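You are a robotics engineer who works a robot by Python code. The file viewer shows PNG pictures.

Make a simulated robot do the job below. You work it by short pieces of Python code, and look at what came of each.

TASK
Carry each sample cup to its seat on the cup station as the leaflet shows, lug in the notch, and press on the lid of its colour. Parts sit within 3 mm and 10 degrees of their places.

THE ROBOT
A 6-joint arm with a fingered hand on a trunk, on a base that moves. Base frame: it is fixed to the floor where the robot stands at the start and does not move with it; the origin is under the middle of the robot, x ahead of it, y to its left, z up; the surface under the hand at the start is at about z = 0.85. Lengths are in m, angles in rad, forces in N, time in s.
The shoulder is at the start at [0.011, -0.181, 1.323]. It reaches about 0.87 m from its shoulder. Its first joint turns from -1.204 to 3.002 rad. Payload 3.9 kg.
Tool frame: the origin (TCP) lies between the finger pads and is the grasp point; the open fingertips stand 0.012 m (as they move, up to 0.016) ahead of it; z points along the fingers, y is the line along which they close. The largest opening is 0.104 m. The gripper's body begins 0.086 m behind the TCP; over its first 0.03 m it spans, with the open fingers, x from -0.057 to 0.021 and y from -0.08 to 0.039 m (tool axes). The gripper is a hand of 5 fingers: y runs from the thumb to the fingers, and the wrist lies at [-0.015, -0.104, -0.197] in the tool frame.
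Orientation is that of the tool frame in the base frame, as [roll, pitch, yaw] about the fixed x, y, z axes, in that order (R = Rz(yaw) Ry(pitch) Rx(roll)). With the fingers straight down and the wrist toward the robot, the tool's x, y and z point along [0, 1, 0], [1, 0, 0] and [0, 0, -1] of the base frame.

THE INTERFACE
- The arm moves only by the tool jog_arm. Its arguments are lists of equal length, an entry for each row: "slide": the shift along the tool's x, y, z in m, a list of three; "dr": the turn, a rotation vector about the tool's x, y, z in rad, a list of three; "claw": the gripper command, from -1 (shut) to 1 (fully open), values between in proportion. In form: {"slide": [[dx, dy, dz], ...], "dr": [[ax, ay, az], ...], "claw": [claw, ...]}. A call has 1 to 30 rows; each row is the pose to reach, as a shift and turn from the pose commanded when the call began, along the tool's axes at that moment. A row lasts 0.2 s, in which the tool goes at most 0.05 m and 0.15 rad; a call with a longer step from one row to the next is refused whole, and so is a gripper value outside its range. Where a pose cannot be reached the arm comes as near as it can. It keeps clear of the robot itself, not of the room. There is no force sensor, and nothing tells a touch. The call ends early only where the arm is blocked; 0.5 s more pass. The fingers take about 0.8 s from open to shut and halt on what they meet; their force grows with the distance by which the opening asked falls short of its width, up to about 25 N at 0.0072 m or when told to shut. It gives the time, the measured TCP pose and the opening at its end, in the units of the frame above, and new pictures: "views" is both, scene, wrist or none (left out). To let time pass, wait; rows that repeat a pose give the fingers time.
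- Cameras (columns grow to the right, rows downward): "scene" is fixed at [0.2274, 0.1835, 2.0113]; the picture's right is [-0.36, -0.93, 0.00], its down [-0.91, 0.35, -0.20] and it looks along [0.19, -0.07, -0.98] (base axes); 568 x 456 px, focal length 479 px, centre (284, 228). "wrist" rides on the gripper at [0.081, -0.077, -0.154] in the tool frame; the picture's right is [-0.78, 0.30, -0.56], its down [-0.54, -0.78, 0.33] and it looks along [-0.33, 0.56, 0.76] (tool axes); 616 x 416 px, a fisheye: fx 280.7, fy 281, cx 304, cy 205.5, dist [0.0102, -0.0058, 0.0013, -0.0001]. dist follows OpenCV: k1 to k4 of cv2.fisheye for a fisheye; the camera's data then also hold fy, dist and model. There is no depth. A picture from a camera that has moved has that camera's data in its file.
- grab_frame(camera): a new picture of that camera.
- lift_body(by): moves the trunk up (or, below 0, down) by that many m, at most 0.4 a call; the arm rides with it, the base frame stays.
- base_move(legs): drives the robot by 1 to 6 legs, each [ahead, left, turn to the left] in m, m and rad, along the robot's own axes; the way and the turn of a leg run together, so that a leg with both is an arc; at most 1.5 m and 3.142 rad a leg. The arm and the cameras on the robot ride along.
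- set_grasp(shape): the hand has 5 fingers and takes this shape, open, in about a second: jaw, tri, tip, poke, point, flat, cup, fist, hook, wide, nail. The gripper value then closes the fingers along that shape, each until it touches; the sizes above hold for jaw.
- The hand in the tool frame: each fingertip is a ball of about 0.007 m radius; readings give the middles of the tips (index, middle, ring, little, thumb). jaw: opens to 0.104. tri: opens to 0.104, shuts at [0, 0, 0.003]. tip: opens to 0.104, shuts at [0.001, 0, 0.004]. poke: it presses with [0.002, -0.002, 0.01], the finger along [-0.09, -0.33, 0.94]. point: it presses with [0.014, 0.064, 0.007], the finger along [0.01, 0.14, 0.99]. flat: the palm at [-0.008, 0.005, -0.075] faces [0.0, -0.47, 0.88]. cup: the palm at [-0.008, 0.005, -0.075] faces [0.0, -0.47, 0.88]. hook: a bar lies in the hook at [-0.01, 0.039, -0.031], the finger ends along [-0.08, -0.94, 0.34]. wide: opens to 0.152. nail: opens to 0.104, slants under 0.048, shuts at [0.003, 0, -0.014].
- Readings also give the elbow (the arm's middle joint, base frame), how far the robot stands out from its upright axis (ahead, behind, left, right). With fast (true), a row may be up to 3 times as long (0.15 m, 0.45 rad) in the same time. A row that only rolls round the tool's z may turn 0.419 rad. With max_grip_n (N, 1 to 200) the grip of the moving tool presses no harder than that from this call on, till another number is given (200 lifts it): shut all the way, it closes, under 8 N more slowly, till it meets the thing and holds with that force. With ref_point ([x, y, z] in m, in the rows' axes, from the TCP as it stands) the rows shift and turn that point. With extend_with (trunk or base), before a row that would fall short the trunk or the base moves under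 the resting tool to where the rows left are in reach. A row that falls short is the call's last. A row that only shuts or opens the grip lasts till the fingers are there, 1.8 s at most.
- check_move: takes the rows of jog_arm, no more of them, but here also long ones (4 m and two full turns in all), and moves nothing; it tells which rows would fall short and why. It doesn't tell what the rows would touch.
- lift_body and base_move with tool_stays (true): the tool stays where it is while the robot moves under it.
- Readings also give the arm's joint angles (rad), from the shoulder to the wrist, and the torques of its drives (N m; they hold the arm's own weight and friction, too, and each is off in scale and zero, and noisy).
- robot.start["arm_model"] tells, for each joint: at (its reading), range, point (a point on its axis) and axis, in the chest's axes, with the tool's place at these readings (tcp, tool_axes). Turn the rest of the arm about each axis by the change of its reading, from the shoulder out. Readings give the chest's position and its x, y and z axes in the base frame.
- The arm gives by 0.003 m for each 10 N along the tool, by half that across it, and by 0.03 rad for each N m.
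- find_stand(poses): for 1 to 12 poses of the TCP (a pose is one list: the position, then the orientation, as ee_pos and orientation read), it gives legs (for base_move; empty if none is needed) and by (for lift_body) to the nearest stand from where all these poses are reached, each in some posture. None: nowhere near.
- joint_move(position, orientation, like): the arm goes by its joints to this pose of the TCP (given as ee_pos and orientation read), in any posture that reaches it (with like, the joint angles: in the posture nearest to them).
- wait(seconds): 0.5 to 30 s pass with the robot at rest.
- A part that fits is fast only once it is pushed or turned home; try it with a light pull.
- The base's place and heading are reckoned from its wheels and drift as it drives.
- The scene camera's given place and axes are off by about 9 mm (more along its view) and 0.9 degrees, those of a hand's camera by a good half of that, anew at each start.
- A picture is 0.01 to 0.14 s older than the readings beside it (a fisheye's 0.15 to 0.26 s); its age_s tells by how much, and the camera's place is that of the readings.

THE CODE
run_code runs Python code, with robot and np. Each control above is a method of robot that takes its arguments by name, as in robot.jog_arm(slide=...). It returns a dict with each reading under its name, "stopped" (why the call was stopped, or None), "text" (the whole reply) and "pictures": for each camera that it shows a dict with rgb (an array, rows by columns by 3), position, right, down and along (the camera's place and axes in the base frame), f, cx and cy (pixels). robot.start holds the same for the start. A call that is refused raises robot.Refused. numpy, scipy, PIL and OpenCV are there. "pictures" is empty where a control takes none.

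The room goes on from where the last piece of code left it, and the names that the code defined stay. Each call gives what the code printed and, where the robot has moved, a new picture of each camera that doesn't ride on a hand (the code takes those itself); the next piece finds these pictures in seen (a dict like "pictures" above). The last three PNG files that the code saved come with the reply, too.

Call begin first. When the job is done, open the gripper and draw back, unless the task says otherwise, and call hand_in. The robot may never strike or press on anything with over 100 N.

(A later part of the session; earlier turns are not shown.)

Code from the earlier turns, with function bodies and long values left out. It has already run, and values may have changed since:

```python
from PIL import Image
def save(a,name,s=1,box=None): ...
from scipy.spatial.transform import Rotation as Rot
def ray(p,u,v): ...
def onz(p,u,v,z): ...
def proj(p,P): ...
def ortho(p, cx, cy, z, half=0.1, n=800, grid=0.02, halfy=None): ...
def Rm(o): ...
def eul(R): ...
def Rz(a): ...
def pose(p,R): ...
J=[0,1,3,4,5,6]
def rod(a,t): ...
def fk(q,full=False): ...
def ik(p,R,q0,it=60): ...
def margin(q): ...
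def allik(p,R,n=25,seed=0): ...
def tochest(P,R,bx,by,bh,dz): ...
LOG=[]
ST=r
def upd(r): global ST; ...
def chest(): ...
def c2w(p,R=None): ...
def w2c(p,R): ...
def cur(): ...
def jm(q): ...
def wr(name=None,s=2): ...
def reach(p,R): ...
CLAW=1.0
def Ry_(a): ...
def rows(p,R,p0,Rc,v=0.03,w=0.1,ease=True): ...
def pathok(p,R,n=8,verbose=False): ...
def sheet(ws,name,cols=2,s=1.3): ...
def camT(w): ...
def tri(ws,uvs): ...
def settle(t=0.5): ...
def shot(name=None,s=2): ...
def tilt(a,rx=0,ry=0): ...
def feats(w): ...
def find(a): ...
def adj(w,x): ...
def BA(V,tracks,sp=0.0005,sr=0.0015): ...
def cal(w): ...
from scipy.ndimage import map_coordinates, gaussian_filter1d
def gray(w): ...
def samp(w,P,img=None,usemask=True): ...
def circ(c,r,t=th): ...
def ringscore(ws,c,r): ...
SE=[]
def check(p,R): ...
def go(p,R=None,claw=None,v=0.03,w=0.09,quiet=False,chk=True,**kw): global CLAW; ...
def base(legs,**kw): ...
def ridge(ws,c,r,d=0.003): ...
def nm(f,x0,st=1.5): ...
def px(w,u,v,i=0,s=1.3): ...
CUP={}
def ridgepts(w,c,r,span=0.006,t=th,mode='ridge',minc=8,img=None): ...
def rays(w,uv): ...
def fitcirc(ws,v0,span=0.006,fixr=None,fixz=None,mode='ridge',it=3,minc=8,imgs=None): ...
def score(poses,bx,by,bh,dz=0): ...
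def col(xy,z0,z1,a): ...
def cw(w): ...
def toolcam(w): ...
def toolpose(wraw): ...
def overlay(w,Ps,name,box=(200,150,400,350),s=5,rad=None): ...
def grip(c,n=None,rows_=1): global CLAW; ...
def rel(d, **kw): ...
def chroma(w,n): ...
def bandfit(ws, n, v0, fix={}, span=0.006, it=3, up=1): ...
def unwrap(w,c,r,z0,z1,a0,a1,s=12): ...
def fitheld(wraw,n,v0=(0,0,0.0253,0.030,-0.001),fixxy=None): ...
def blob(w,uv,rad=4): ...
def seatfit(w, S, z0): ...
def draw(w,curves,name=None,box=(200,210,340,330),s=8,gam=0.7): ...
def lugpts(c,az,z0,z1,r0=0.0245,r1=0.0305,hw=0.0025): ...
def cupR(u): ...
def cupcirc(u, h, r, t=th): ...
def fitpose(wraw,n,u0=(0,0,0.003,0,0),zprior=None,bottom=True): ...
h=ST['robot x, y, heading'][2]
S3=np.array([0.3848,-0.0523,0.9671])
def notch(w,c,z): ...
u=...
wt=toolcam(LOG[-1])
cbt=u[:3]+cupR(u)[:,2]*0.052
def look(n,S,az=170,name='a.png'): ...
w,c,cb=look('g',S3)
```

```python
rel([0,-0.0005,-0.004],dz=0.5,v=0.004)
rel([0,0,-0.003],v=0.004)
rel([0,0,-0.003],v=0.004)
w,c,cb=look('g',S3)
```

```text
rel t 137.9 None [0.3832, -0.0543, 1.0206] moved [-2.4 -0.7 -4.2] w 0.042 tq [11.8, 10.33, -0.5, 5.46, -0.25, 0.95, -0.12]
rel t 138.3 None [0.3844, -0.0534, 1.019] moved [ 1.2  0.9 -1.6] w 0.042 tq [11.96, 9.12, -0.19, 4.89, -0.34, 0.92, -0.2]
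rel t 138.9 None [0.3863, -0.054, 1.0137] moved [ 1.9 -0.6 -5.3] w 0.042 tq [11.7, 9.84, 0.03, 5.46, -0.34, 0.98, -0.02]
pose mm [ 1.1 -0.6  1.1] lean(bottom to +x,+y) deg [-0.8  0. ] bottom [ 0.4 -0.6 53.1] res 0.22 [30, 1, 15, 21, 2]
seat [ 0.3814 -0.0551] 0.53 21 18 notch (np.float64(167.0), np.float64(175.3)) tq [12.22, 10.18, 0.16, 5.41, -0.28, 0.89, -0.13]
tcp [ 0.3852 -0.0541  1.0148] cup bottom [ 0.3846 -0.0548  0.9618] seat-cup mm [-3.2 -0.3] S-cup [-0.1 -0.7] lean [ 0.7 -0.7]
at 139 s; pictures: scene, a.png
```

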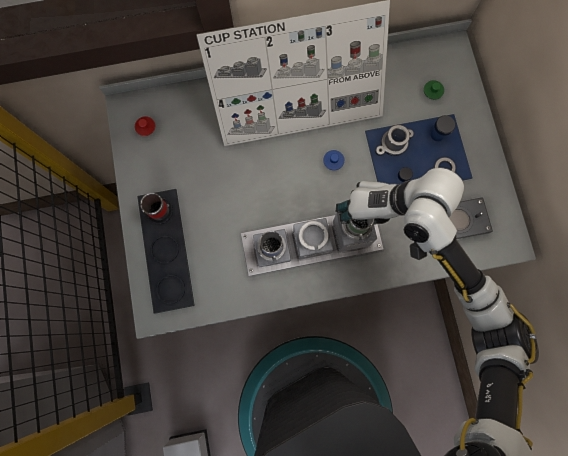

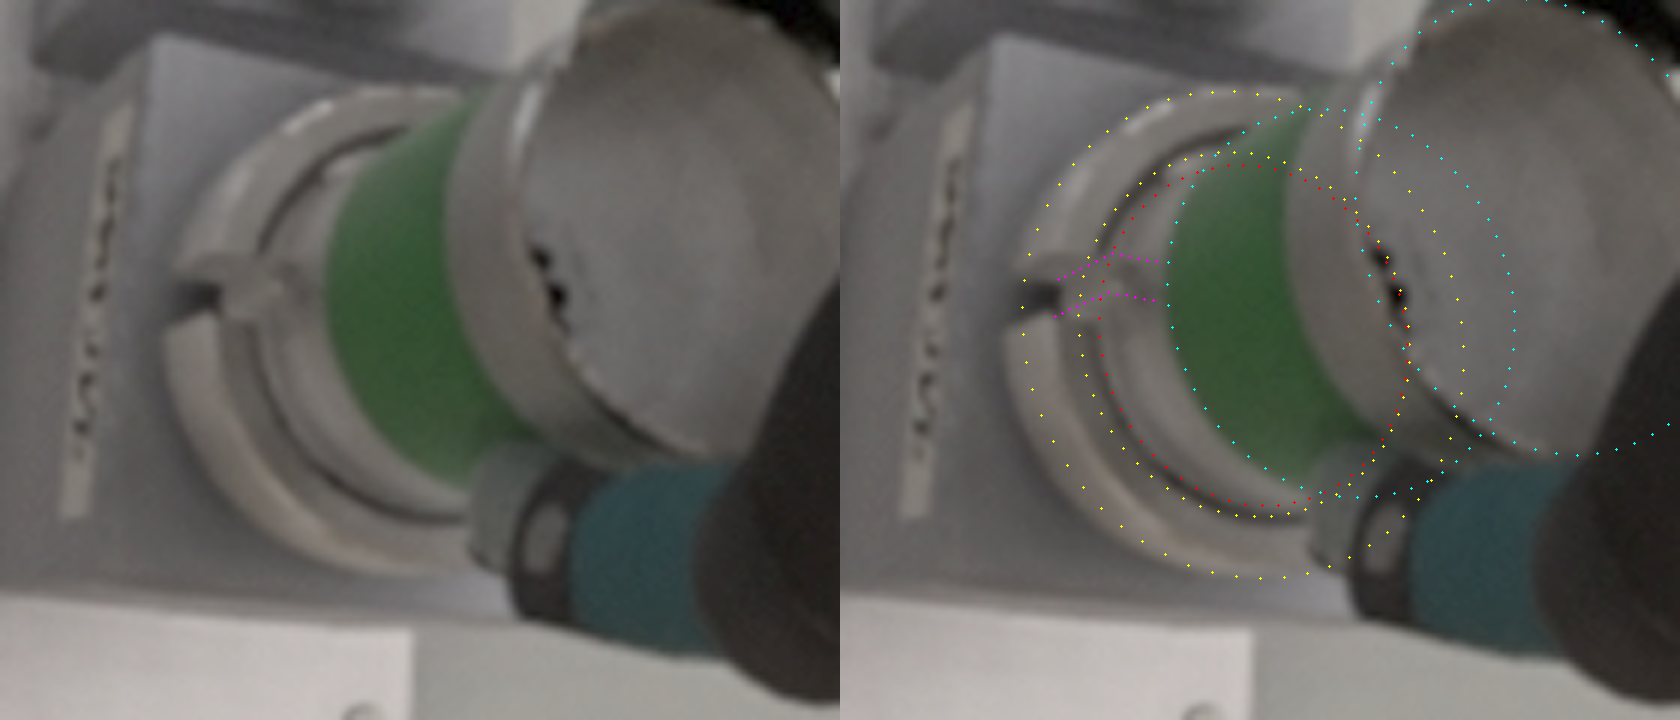

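```python
sig=np.array([0.45,0.45,0.4,0.08,0.08,0.07])
def tq(): return np.array(ST['joint torques'])[J]
def force(t0,off=np.zeros(3),full=False):
    q=np.array(ST['joint angles']); p,R,P,A=fk(q,True); c,Rc=chest()
    Jv=np.cross(A,p+R@off-P)@Rc.T   # 6x3 world
    dt=-(tq()-t0)
    if full: return np.linalg.lstsq(Jv/sig[:,None],dt/sig,rcond=None)[0]
    a=Jv[:,2]/sig; return float(a@(dt/sig)/(a@a))
def step(d,rv=(0,0,0),hold=1):
    p0,Rc=cur(); sl=(Rc.T@np.array(d,float)).tolist(); dr=(Rc.T@np.radians(rv)).tolist()
    r=upd(robot.jog_arm(slide=[sl]*hold,dr=[dr]*hold,claw=[CLAW]*hold))
    if r['stopped']: print('STOPPED',r['text'])
    return r
def down(dz,n,fmax,t0=None,off=np.zeros(3)):
    if t0 is None: t0=tq()
    for i in range(n):
        r=step([0,0,-dz],hold=2); f=force(t0,off); print(i,r['ee_pos'],'Fz %.1f'%f,force(t0,off,True).round(1),'w',r['width'])
        if f>fmax or r['stopped']: break
    return t0
t0=down(0.002,8,6,off=np.array([0,0,0.054]))
w,c,cb=look('g',S3)
```

```text
0 [0.3852, -0.053, 1.0133] Fz 0.5 [-0.9 -0.2  1.9] w 0.042
1 [0.385, -0.0543, 1.0092] Fz 0.4 [-0.5  0.2  1. ] w 0.042
2 [0.3848, -0.0545, 1.0088] Fz 1.4 [-0.7  0.5  1.8] w 0.0417
3 [0.3856, -0.0539, 1.0064] Fz 1.1 [-0.   0.8  0.4] w 0.0416
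4 [0.3874, -0.0546, 1.0056] Fz 1.1 [-1.   0.4  2. ] w 0.0411
5 [0.3848, -0.055, 1.0035] Fz 5.6 [-0.2  1.3  4.7] w 0.0416
6 [0.3847, -0.0549, 1.0031] Fz 9.7 [-0.4  0.6  9.8] w 0.0414
pose mm [ 2.2 -2.1 -1. ] lean(bottom to +x,+y) deg [ 0.  -1.6] bottom [ 2.2 -3.5 51. ] res 0.31 [30, 1, 16, 23, 2]
seat [ 0.3824 -0.054 ] 0.77 19 22 notch (np.float64(158.8), np.float64(175.3)) tq [8.64, 9.06, 0.11, 2.95, -0.64, 0.19, -0.15]
tcp [ 0.3867 -0.0538  1.0046] cup bottom [ 0.3831 -0.056   0.9535] seat-cup mm [-0.7  1.9] S-cup [1.4 0.5] lean [-0.6 -1.6]
at 144 s; pictures: scene, a.png
```

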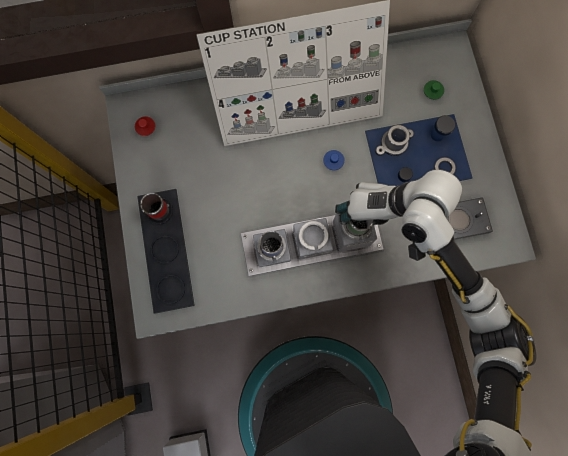

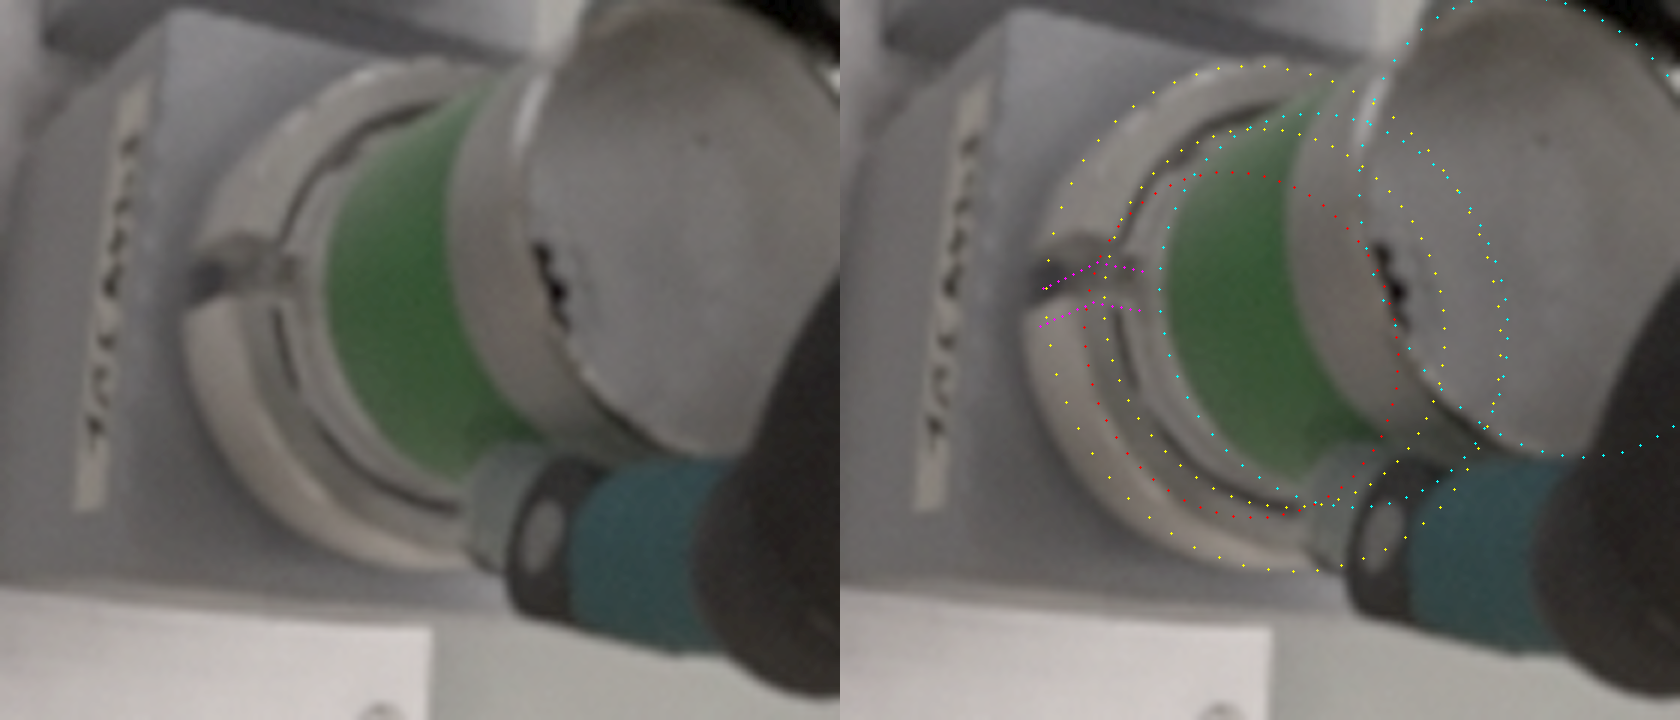

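```python
step([0,0,0.002]); grip(cw(0.056)); grip(cw(0.076))
rel([0,0,0.05],v=0.015)
w=cal(shot('a.png')); print(fitcirc([w],[*S3[:2],1.023,0.0249],fixr=0.0249))
for b in ((-0.1,0.2),(-0.14,0.2),(-0.1,0.25)):
  for a in (0,10):
    print(b,a,' '.join('%d:%.2f'%(h,s) for h in range(0,41,5) for s in [score(col(SE[1],0.965,1.04,a),*b,h)[0]] if s>0.0))
for a in (96,106): print(a,' '.join('%d:%.2f'%(h,s) for h in range(40,81,5) for s in [score(col(CUP['r'],0.905,1.04,a),-0.1,0.2,h)[0]] if s>0.0))
```

```text
grip 145.6 None w 0.0571 [[0.0086, 0.035, 0.0044], [-0.0089, 0.0346, 0.0049], [-0.0253, -0.0071, -0.057], [-0.0361, -0.0077, -0.0633], [0.0004, -0.0357, 0.003]] [0.3863, -0.0544, 1.0013]
grip 146.2 None w 0.0783 [[0.0091, 0.0451, 0.0047], [-0.0094, 0.0451, 0.0042], [-0.0247, -0.0069, -0.0553], [-0.0362, -0.0088, -0.0625], [0.0001, -0.0458, 0.0024]] [0.3862, -0.0543, 1.0012]
rel t 148.4 None [0.3853, -0.0542, 1.0515] moved [-0.9  0.1 50.3] w 0.0785 tq [12.31, 9.14, 0.16, 3.82, -0.44, 0.73, -0.23]
(array([ 0.38346153, -0.05602844,  1.02798457,  0.0249    ]), np.float64(0.2), [48])
(-0.1, 0.2) 0 10:0.06 15:0.18 20:0.19 25:0.16
(-0.1, 0.2) 10 10:0.14 15:0.21 20:0.22 25:0.14
(-0.14, 0.2) 0 10:0.10 15:0.23 20:0.24 25:0.30
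(-0.14, 0.2) 10 5:0.03 10:0.16 15:0.26 20:0.31 25:0.29
(-0.1, 0.25) 0 5:0.14 10:0.22 15:0.26 20:0.20
(-0.1, 0.25) 10 0:0.07 5:0.21 10:0.26 15:0.27 20:0.19
96 60:0.04 65:0.19 70:0.29
106 70:0.07 75:0.16
at 149 s; pictures: scene, a.png
```

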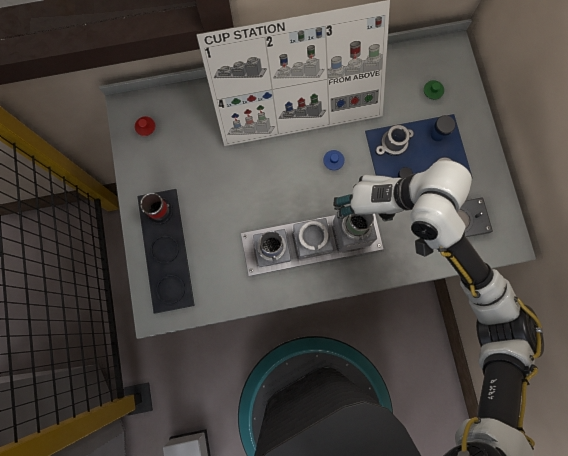

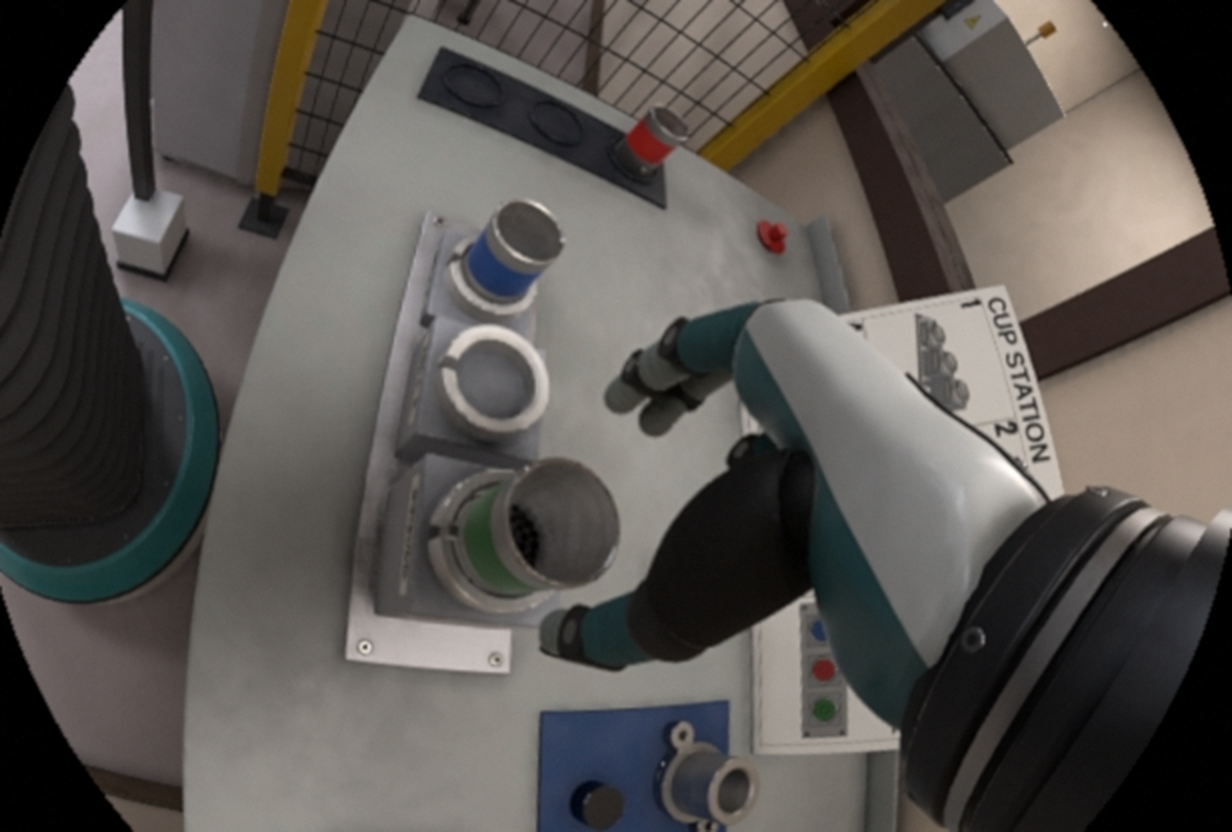

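```python
OBS={'blue':(0.4205,0.144,0.953,0.027),'s2':(0.4025,0.046,0.932,0.05),'green':(0.385,-0.053,1.024,0.027),'s3':(0.385,-0.053,0.968,0.05),
     'pump':(0.545,-0.26,0.96,0.045),'post':(0.54,-0.39,0.97,0.03)}
def armpts(q,c,Rc):
    p,R,P,A=fk(q,True); P=c+P@Rc.T; A=A@Rc.T; p=c+Rc@p; R=Rc@R
    wr_=P[3]+A[3]*((P[4]-P[3])@A[3]); out=[]
    for s in np.linspace(0,1,5): out.append((P[1]+(P[2]-P[1])*s,0.07,'upper'))
    for s in np.linspace(0,1,8): out.append((P[2]+(wr_-P[2])*s,0.07 if s<0.4 else 0.052,'fore'))
    out+= [(wr_,0.065,'w1'),(P[4],0.07,'w2'),(p+R@np.array([-0.015,-0.104,-0.197]),0.06,'w3'),(p+R@np.array([-0.017,-0.05,-0.13]),0.048,'palm'),(p+R@np.array([0.085,-0.085,-0.165]),0.04,'cam')]
    return out
def clear(q,c,Rc,skip=()):
    best=(9,)
    for P,r,nm_ in armpts(q,c,Rc):
        for k,(x_,y_,zt,ro) in OBS.items():
            if k in skip: continue
            d=np.hypot(max(np.hypot(P[0]-x_,P[1]-y_)-ro,0),max(P[2]-zt,0))-r
            if d<best[0]: best=(round(float(d),3),nm_,k)
        if P[0]>0.2 and P[2]-r-0.85<best[0]: best=(round(float(P[2]-r-0.85),3),nm_,'table')
    return best
def standc(bx,by,bh,dz=0):
    Rc=Rz(np.radians(bh)); return np.array([bx,by,1.323+dz])+Rc@np.array([-0.026,-0.004,0]),Rc
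def ev(poses,b,dz=0):
    m,qs=score(poses,*b,dz)
    if qs is None: return None
    return round(float(m),2),min(clear(q,*standc(*b,dz)) for q in qs)
for b in ((-0.1,0.2,70),(-0.1,0.25,62),(-0.1,0.25,68),(-0.05,0.25,55),(-0.05,0.25,60),(-0.05,0.25,65),(-0.03,0.2,60)):
    print(b,ev(col(CUP['r'],0.905,1.04,98),b))
for b in ((-0.1,0.25,15),(-0.14,0.2,22),(-0.12,0.25,15)):
    print(b,ev(col(SE[1],0.965,1.04,2),b))
print(clear(np.array(ST['joint angles']),*chest()))
```

```text
(-0.1, 0.2, 70) (0.25, (0.135, 'fore', 'blue'))
(-0.1, 0.25, 62) (0.2, (0.129, 'fore', 'blue'))
(-0.1, 0.25, 68) (0.3, (0.137, 'palm', 'table'))
(-0.05, 0.25, 55) (0.5, (0.097, 'fore', 'blue'))
(-0.05, 0.25, 60) (0.58, (0.1, 'upper', 'green'))
(-0.05, 0.25, 65) None
(-0.03, 0.2, 60) (0.61, (0.073, 'fore', 'green'))
(-0.1, 0.25, 15) (0.28, (0.045, 'palm', 'green'))
(-0.14, 0.2, 22) (0.27, (0.045, 'palm', 'green'))
(-0.12, 0.25, 15) (0.29, (0.045, 'palm', 'green'))
(0.114, 'palm', 'green')
at 149 s; pictures: none, as the robot has not moved
```

```python
def sweep(b1,n=12):
    q=np.array(ST['joint angles']); b0=np.array(ST['robot x, y, heading']); b0[2]=np.degrees(b0[2]); dz=ST['chest position'][2]-1.323
    out=[]
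    for s in np.linspace(0,1,n):
        b=b0+(np.array(b1)-b0)*s; c,Rc=standc(*b,dz); out.append(clear(q,c,Rc))
    return min(out),(c+Rc@fk(q)[0]).round(3)
def drive(b1,order='tr'):
    b0=np.array(ST['robot x, y, heading']); dh=np.radians(b1[2])-b0[2]; dw=np.array([b1[0]-b0[0],b1[1]-b0[1],0])
    if order=='tr': d=Rz(-b0[2])@dw; legs=[[d[0],d[1],0],[0,0,dh]]
    else: d=Rz(-b0[2]-dh)@dw; legs=[[0,0,dh],[d[0],d[1],0]]
    legs=[[float(a) for a in l] for l in legs if np.abs(l).max()>0.008]
    return base(legs)
go([0.42,-0.04,1.10],Ry_(45))
print(sweep((-0.07,0.25,58)))
drive((-0.07,0.25,58))
go([*CUP['r'][:2],1.0],Ry_(98))
go([*CUP['r'][:2],0.97],Ry_(98))
w=cal(shot('a.png')); G1=w
print(fitcirc([w],CUP['r'],fixr=0.0249),fitcirc([w],CUP['r'],fixz=0.9265))
```

```text
t 150.6 pos [0.4203, -0.0402, 1.1003] err [ 0.3 -0.2  0.3] deg [ 0.02 -0.19 -0.01] w 0.0786 q [0.499, 0.634, 0.0, 1.984, 1.03, -1.745, -0.216]
((0.062, 'upper', 'green'), array([0.445, 0.504, 1.106]))
base [-0.0697, 0.2476, 1.015] None [0.4444, 0.4996, 1.1001] [0.554, 0.314, 0.295, 0.454]
t 156.8 pos [0.6155, 0.3727, 1.0014] err [-0.2  1.4  1.4] deg [-0.04  0.05 -0.23] w 0.0786 q [0.426, 0.965, 0.0, 1.33, 1.389, -1.431, -0.864]
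t 157.9 pos [0.6155, 0.3735, 0.9696] err [-0.2  2.2 -0.4] deg [ 0.33 -0.01  0.34] w 0.0786 q [0.408, 0.927, 0.0, 1.274, 1.374, -1.393, -0.935]
(array([0.61561362, 0.37362543, 0.92652927, 0.0249    ]), np.float64(0.15), [51]) (array([0.61563408, 0.3736509 , 0.9265    , 0.02489804]), np.float64(0.16), [51])
at 158 s; pictures: scene, a.png
```

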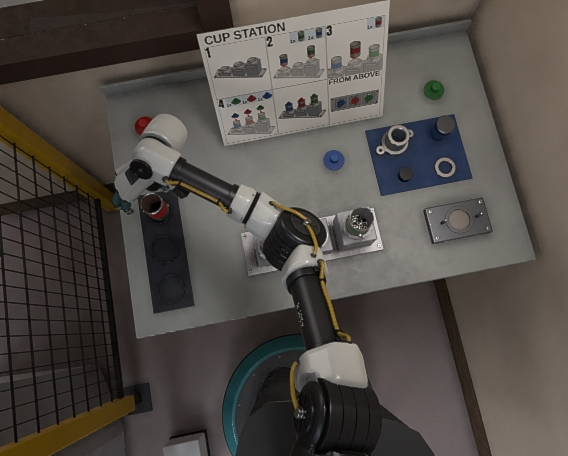

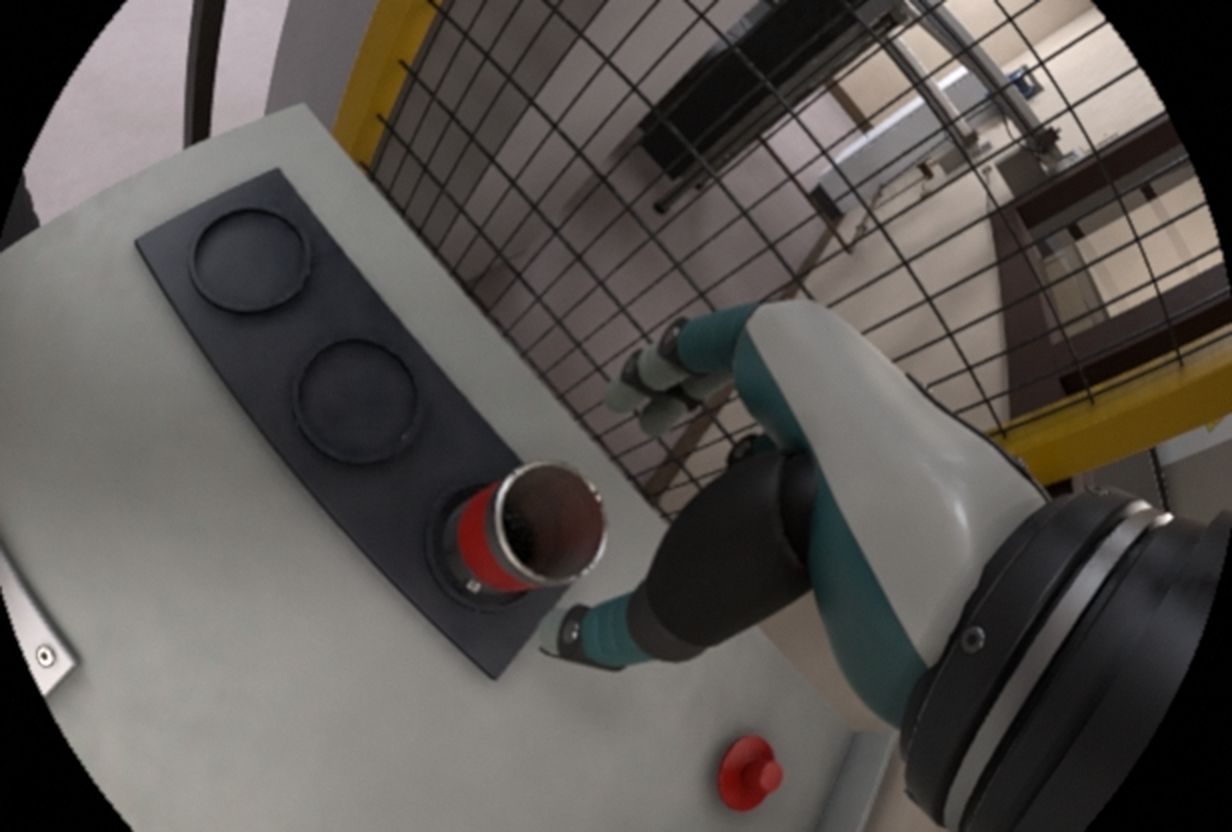

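```python
cr=np.array([0.6156,0.3733])
Image.fromarray(ortho(G1,*cr,0.875,0.05,800,0.01)).save('b.png')
go([*cr,0.94],Ry_(95),v=0.015); settle()
go([*cr,0.911],Ry_(95),v=0.012)
w=shot(); print(toolpose(w)[0].round(4),fitheld(w,'r')); fitpose(w,'r')
_=draw(cal(w),[],'a.png'); print(clear(np.array(ST['joint angles']),*chest()))
```

```text
t 159.6 pos [0.6139, 0.3724, 0.939] err [-1.7 -0.9 -1. ] deg [-0.11  0.16  0.19] w 0.0786 q [0.375, 0.89, 0.0, 1.253, 1.326, -1.33, -0.918]
t 162.0 pos [0.6168, 0.3722, 0.9106] err [ 1.2 -1.1 -0.4] deg [-0.37 -0.15 -0.38] w 0.0786 q [0.391, 0.841, 0.0, 1.178, 1.285, -1.3, -0.977]
[0.6173 0.3723 0.911 ] (array([ 3.17737216e-03,  8.39983626e-05,  2.52998450e-02,  2.69545393e-02,
       -4.65247833e-03]), np.float64(0.17), array([12, 39, 40]))
pose mm [ 3.6 -0.4 -0.6] lean(bottom to +x,+y) deg [0.1 0.6] bottom [ 3.7  0.1 51.4] res 0.26 [15, 30, 30, 33, 8]
(0.108, 'fore', 'blue')
at 163 s; pictures: scene, b.png, a.png
```

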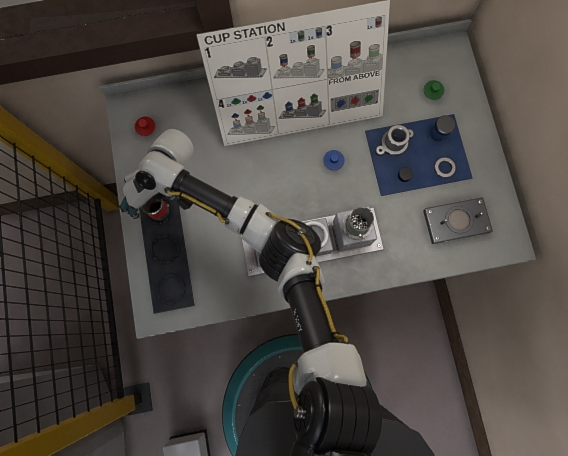

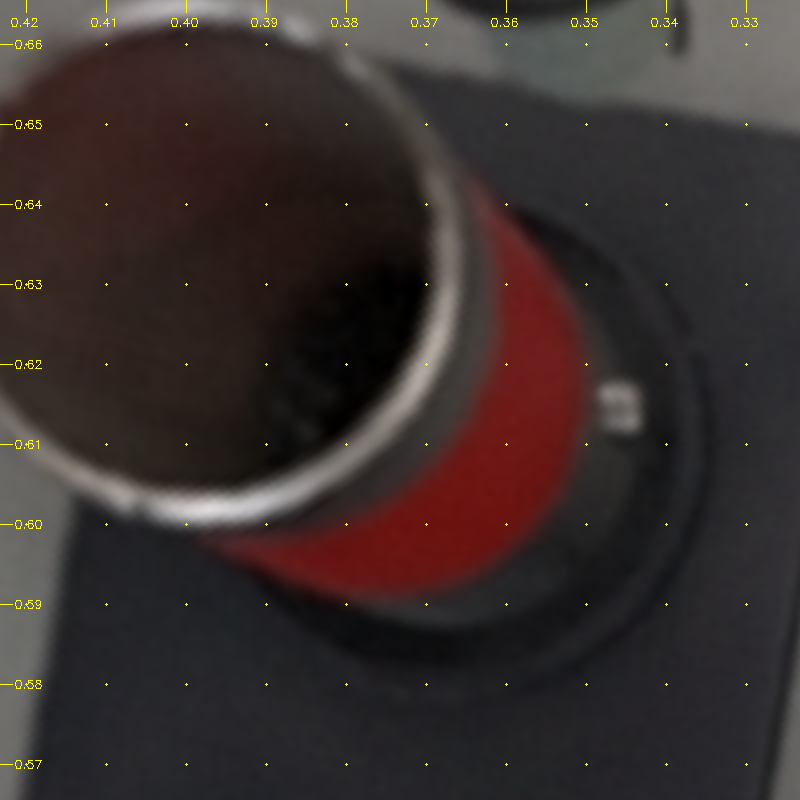

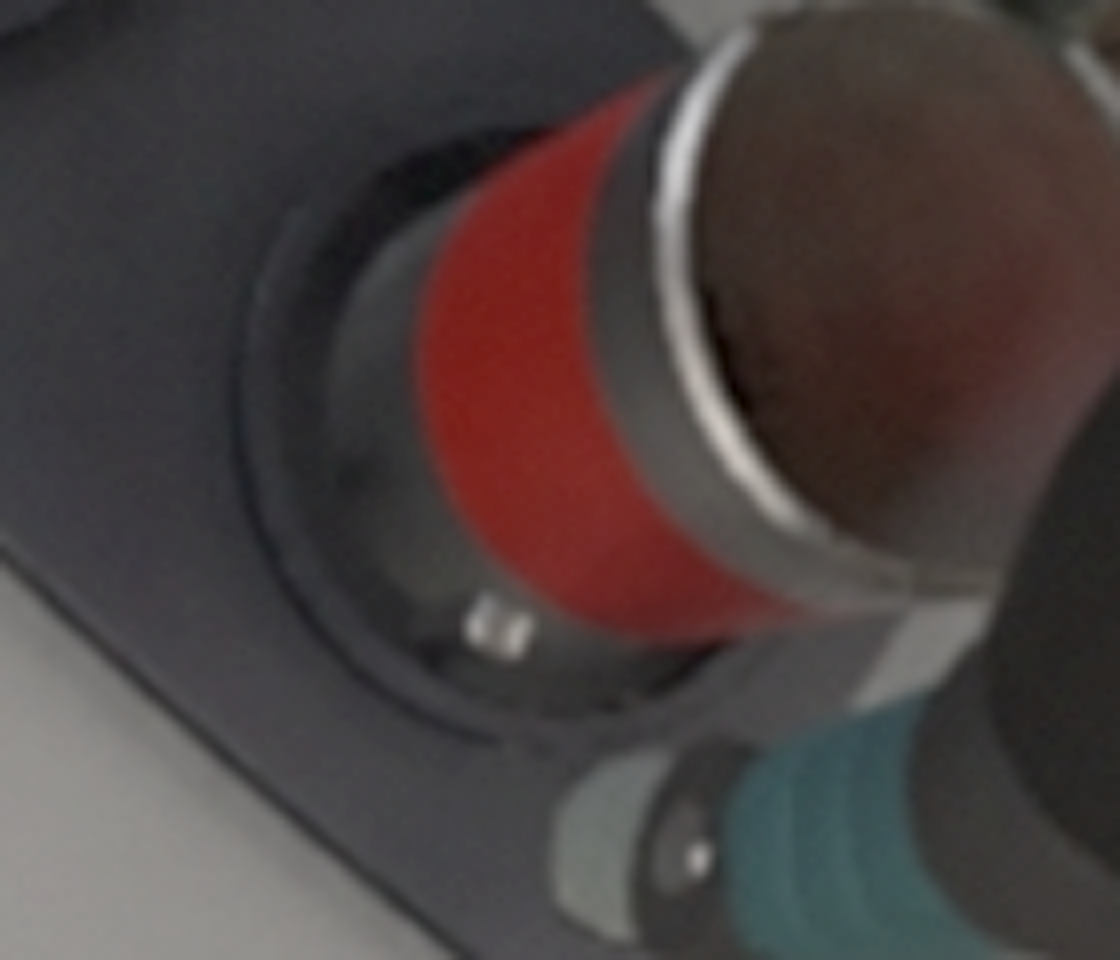

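```python
rel([-0.002,0.0008,0],dz=3.5)
grip(cw(0.06)); grip(-1,14); settle()
rel([0,0,0.04])
w=shot(); u=fitpose(w,'r'); print(ST['fingertips'])
wt=toolcam(LOG[-1]); cbt=u[:3]+cupR(u)[:,2]*0.052
Image.fromarray(ortho(wt,cbt[0],cbt[1],cbt[2]-0.020,0.04,800,0.01)).save('c.png')
print(ev(col(SE[1],0.965,1.05,1),(-0.11,0.25,16)))
```

```text
rel t 163.6 None [0.613, 0.3736, 0.9138] moved [-3.8  1.5  3.3] w 0.0786 tq [12.78, 12.6, -0.37, 5.03, -0.04, 0.4, -0.16]
grip 165.2 None w 0.0586 [[0.0088, 0.0367, 0.004], [-0.01, 0.0371, 0.0035], [-0.0253, -0.0071, -0.0562], [-0.0362, -0.0088, -0.0625], [-0.0005, -0.0369, 0.0035]] [0.6131, 0.3736, 0.9139]
grip 166.7 None w 0.0433 [[0.0096, 0.028, 0.0035], [-0.0087, 0.0275, 0.0039], [-0.025, -0.0071, -0.0607], [-0.0357, -0.0081, -0.0675], [-0.0002, -0.0305, 0.0025]] [0.6131, 0.3736, 0.9135]
rel t 169.1 None [0.6155, 0.3722, 0.9513] moved [ 2.4 -1.4 37.7] w 0.0429 tq [13.43, 14.38, -0.35, 5.18, 0.01, 0.56, -0.13]
pose mm [-0.5 -0.1  5.6] lean(bottom to +x,+y) deg [0.7 0.4] bottom [ 0.1  0.3 57.6] res 0.24 [16, 32, 27, 27, 8]
[[0.0096, 0.028, 0.0035], [-0.0087, 0.0275, 0.0039], [-0.0265, -0.0051, -0.0668], [-0.0374, -0.0055, -0.0704], [0.0002, -0.0312, 0.0028]]
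(0.26, (0.045, 'palm', 'green'))
at 170 s; pictures: scene, c.png
```

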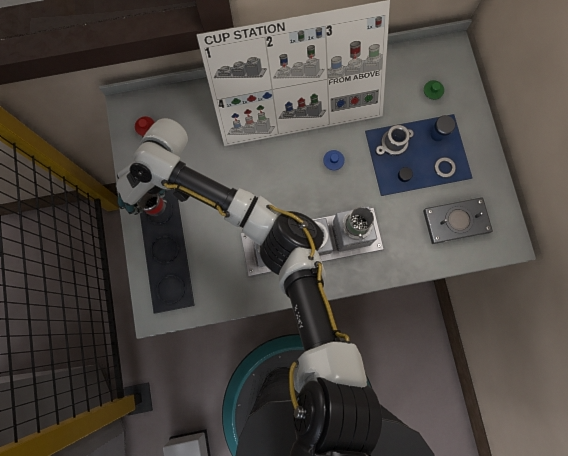

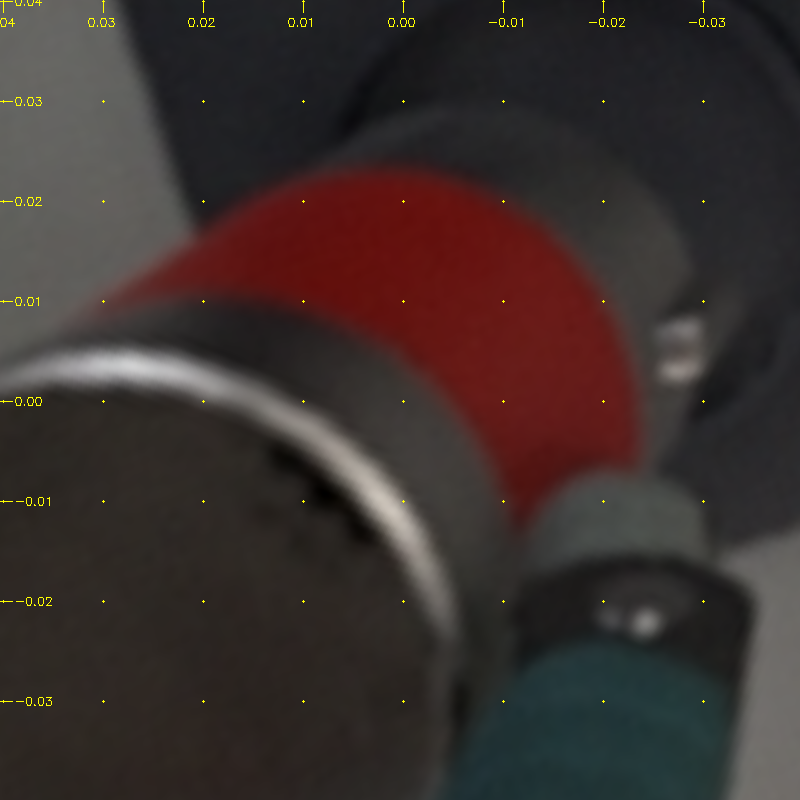

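```python
def pathclear(p,R,n=10):
    p0,Rc=cur(); q=np.array(ST['joint angles']); rv=Rot.from_matrix(Rc.T@R).as_rotvec(); out=[]
    for s in np.linspace(0,1,n+1):
        q=ik(*w2c(p0+(np.array(p)-p0)*s,Rc@Rot.from_rotvec(rv*s).as_matrix()),q)
        if q is None: return None
        out.append(clear(q,*chest()))
    return min(out)
def sgo(p,R,cmin=0.025,**kw):
    c=pathclear(p,R); print('clear',c)
    if c is not None and c[0]<cmin: raise Exception('too near')
    return go(p,R,**kw)
sgo([0.60,0.38,1.05],Ry_(92),v=0.02)
sgo([0.43,0.54,1.06],Ry_(52),v=0.02,w=0.06)
print(sweep((-0.11,0.25,16)))
```

```text
clear (0.114, 'fore', 'green')
t 172.0 pos [0.5979, 0.3809, 1.0505] err [-2.1  0.9  0.5] deg [ 0.45 -0.39  0.1 ] w 0.0429 q [0.335, 1.089, 0.0, 1.555, 1.44, -1.347, -0.593]
clear (0.081, 'upper', 'blue')
t 176.1 pos [0.4305, 0.5387, 1.0604] err [ 0.5 -1.3  0.4] deg [-0.22  0.24 -0.14] w 0.0432 q [0.48, 0.126, 0.0, 1.955, 0.059, -1.794, 0.119]
((0.126, 'upper', 'table'), array([0.46 , 0.131, 1.064]))
at 176 s; pictures: scene
```

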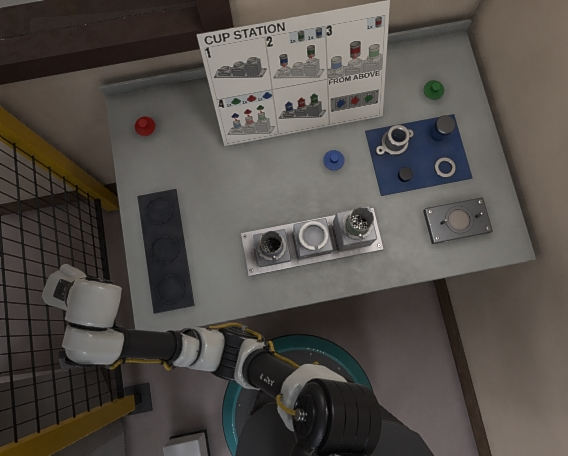

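```python
drive((-0.11,0.25,16))
sgo([0.45,0.065,1.055],Ry_(0),v=0.02)
w=cal(shot('a.png')); S2=np.array([0.4024,0.0445,0.9312])
c=seatfit(w,S2,S2[2]); print(c); c=seatfit(w,c[0],S2[2]); print(c,notch(w,c[0],S2[2])); u=fitpose(LOG[-1],'r')
Image.fromarray(ortho(w,*S2,0.06,800,0.01)).save('b.png')
```

```text
base [-0.1143, 0.2513, 0.284] None [0.4562, 0.1324, 1.0605] [0.576, 0.291, 0.284, 0.337]
clear (0.13, 'palm', 'green')
t 180.5 pos [0.4508, 0.0668, 1.0547] err [ 0.8  1.8 -0.3] deg [-0.23  0.21  0.18] w 0.043 q [0.386, 0.337, 0.0, 2.016, 0.157, -1.772, 0.335]
(array([0.40319005, 0.04611299]), np.float64(0.31), 50, 49)
(array([0.40317208, 0.04612793]), np.float64(0.31), 51, 49) (np.float64(163.2), np.float64(178.8))
pose mm [ 0.4 -1.6  1.5] lean(bottom to +x,+y) deg [-0.1  0.4] bottom [ 0.3 -1.3 53.5] res 0.15 [36, 24, 24, 30, 6]
at 181 s; pictures: scene, a.png, b.png
```

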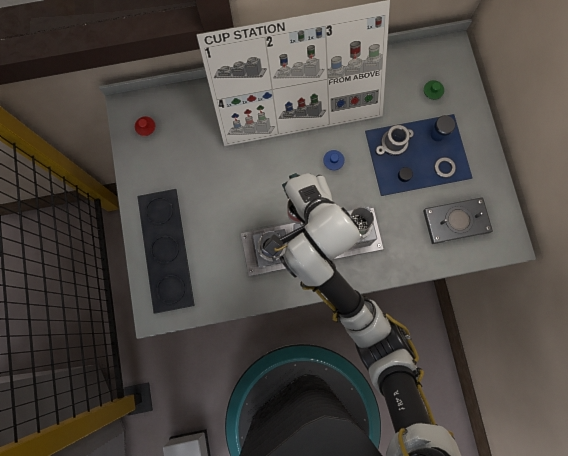

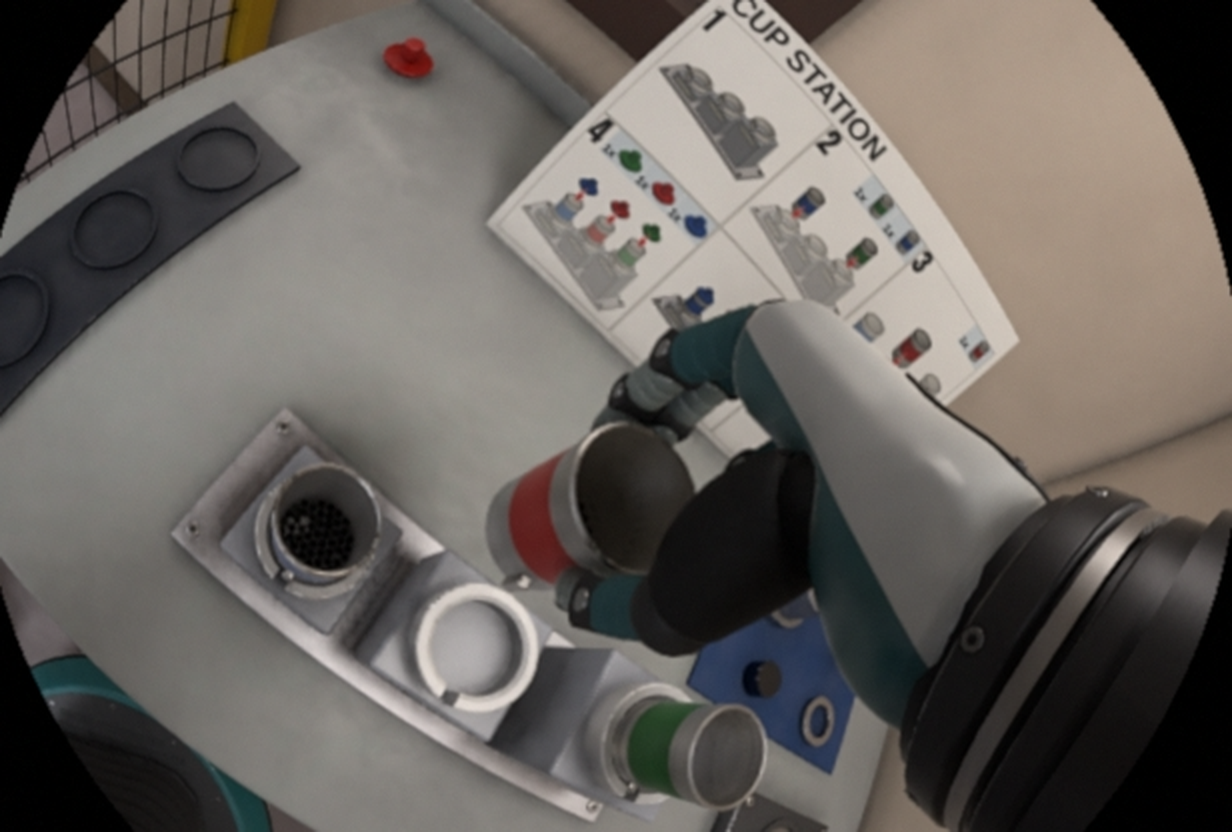

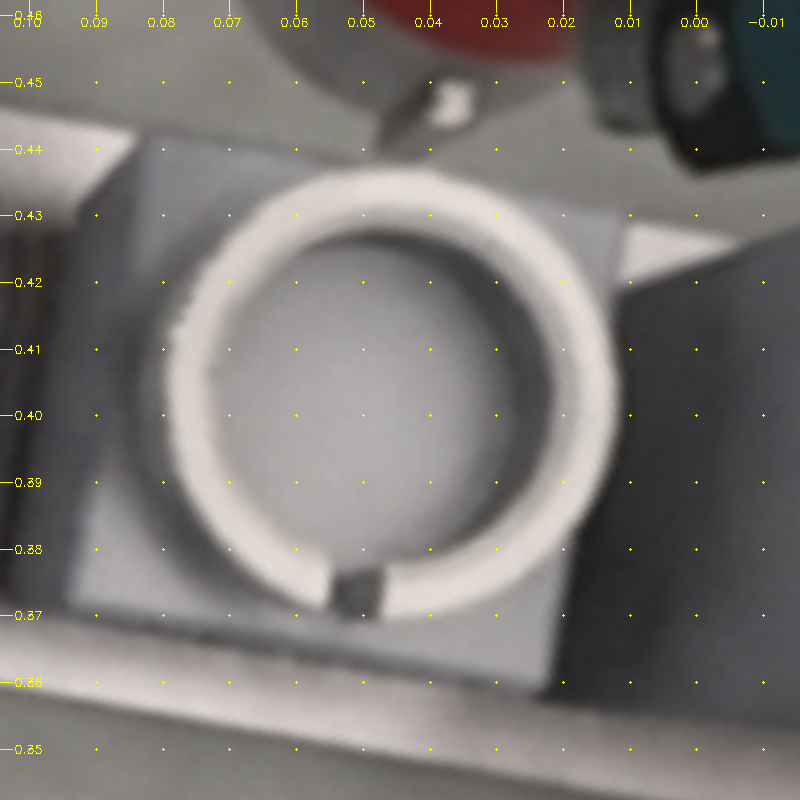

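```python
S2[:2]=[0.4032,0.0458]
sgo([*S2[:2],1.03],Ry_(0.5),v=0.015)
sgo([*S2[:2],0.998],Ry_(0.5),v=0.01)
w,c,cb=look('r',S2,170.5)
save(w['rgb'],'b.png',2)
```

```text
clear (0.101, 'palm', 'green')
t 183.3 pos [0.4023, 0.0456, 1.0298] err [-0.9 -0.2 -0.2] deg [ 0.23  0.04 -0.2 ] w 0.043 q [0.154, 0.496, 0.0, 2.196, 0.278, -1.698, 0.492]
clear (0.072, 'palm', 'green')
t 184.9 pos [0.4033, 0.0453, 0.9979] err [ 0.1 -0.5 -0.1] deg [ 0.12 -0.43 -0.03] w 0.0434 q [0.091, 0.456, 0.0, 2.147, 0.22, -1.593, 0.466]
pose mm [ 0.8 -1.7  2.3] lean(bottom to +x,+y) deg [-1.2  0.5] bottom [-0.3 -1.2 54.3] res 0.17 [38, 21, 22, 25, 6]
seat [0.4022 0.0461] 0.47 31 25 notch (np.float64(163.2), np.float64(179.0)) tq [10.73, 7.75, -0.42, 6.52, -1.04, 0.94, -0.14]
tcp [0.4033 0.0454 0.9971] cup bottom [0.4024 0.0453 0.9427] seat-cup mm [-0.2  0.8] S-cup [0.8 0.5] lean [ 0.9 -1.1]
at 185 s; pictures: scene, a.png, b.png
```

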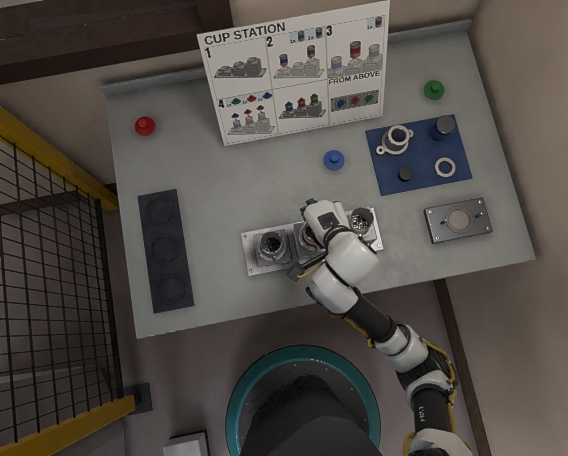

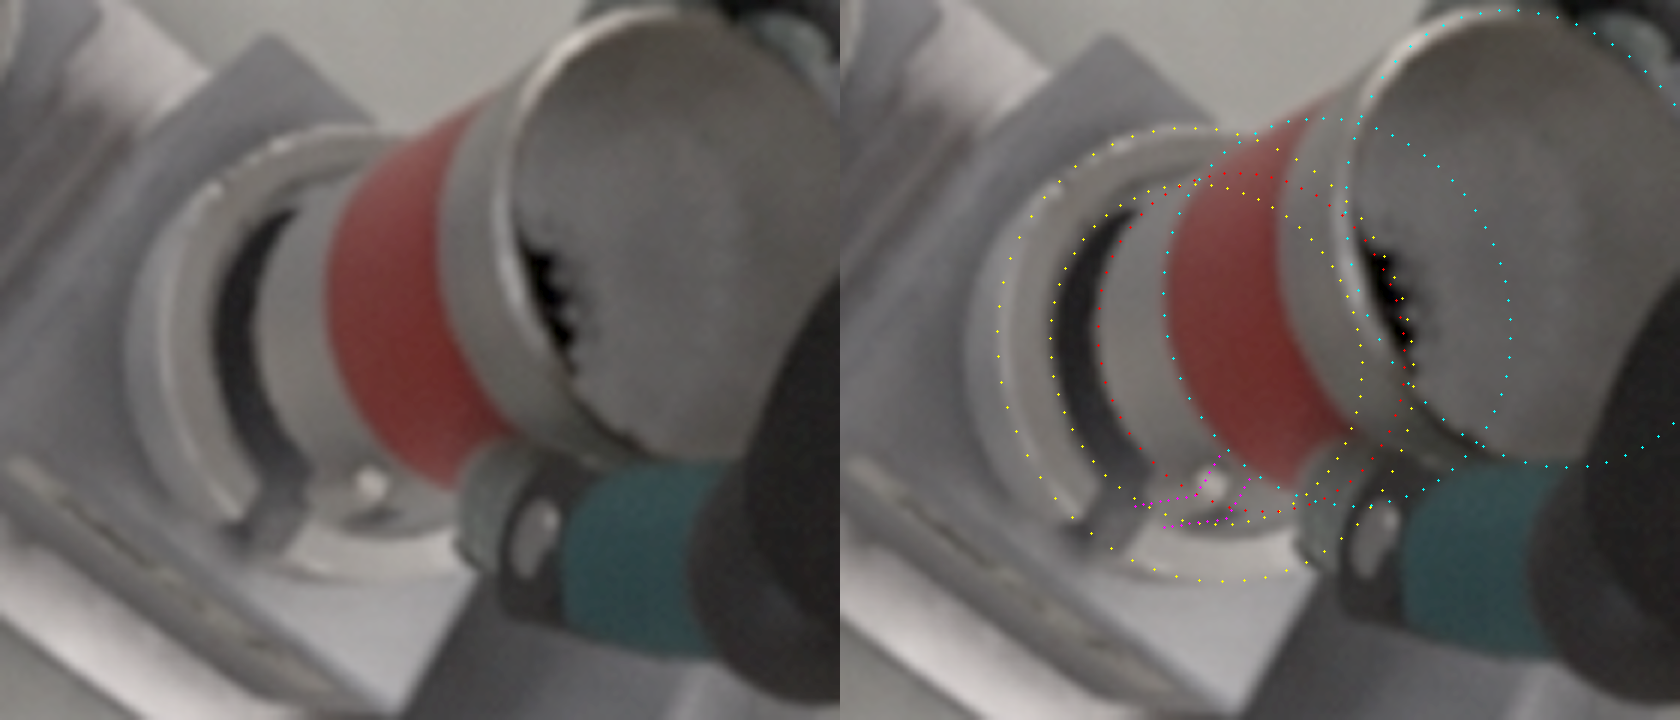

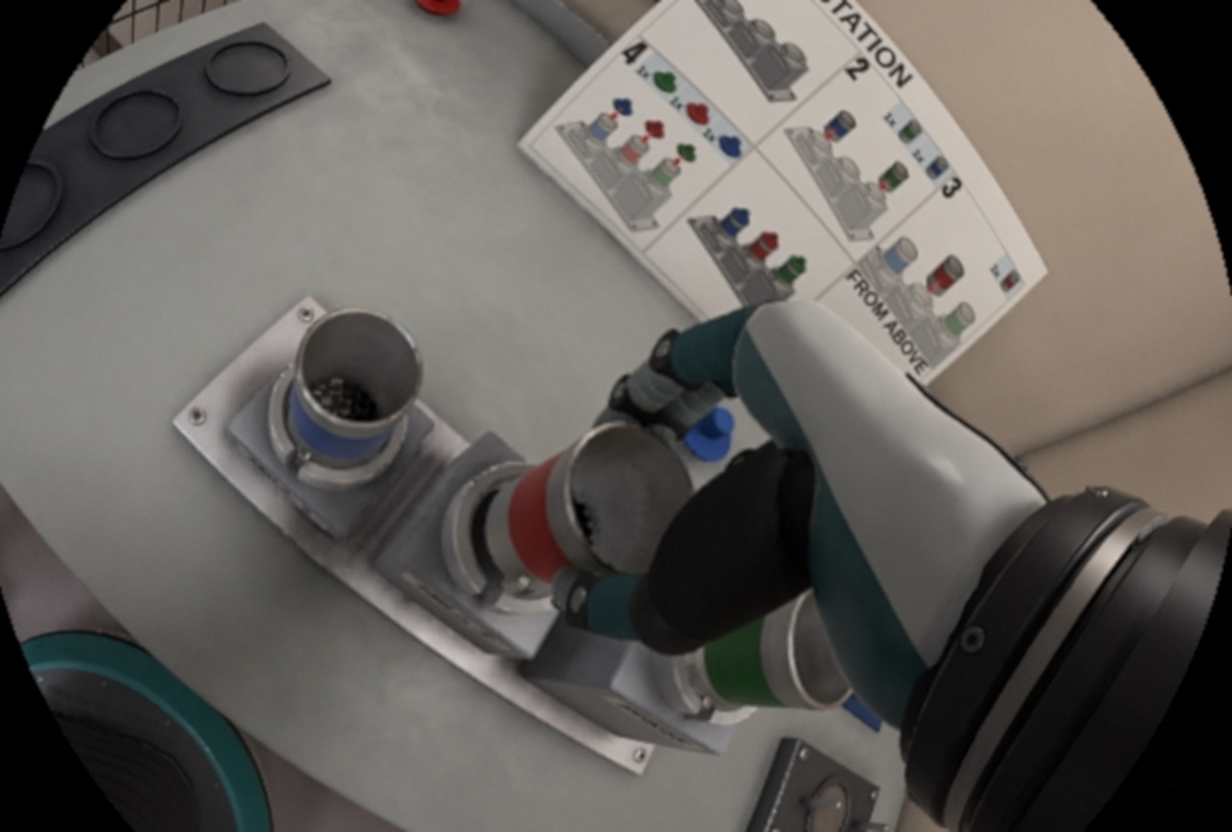

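```python
rel([0.0002,0.0006,-0.008],dz=1.3,v=0.005); settle()
t0=down(0.0025,4,4,off=np.array([0,0,0.055]))
w,c,cb=look('r',S2,170.5)
```

```text
rel t 186.3 None [0.403, 0.0462, 0.9892] moved [-0.3  0.9 -8.8] w 0.043 tq [9.82, 7.03, -0.24, 6.54, -1.16, 0.98, -0.1]
0 [0.4034, 0.047, 0.9877] Fz 0.5 [-0.  -0.6  0.4] w 0.0428
1 [0.4041, 0.0463, 0.9861] Fz 0.0 [-1.2 -0.2  1.5] w 0.0429
2 [0.4038, 0.0458, 0.9841] Fz -0.1 [ 0.3 -0.5 -0.6] w 0.0429
3 [0.4042, 0.0464, 0.9809] Fz -0.3 [-0.9 -0.2  0.8] w 0.0424
pose mm [ 0.5 -2.   1.3] lean(bottom to +x,+y) deg [1.2 0.7] bottom [ 1.6 -1.3 53.2] res 0.26 [37, 21, 24, 23, 7]
seat [0.4016 0.0475] 0.49 33 19 notch (np.float64(166.0), np.float64(182.0)) tq [10.61, 6.99, 0.07, 6.87, -1.17, 0.86, -0.17]
tcp [0.4036 0.0459 0.9813] cup bottom [0.4024 0.0474 0.9281] seat-cup mm [-0.8  0.1] S-cup [ 0.8 -1.6] lean [0.9 1.2]
at 190 s; pictures: scene, a.png
```

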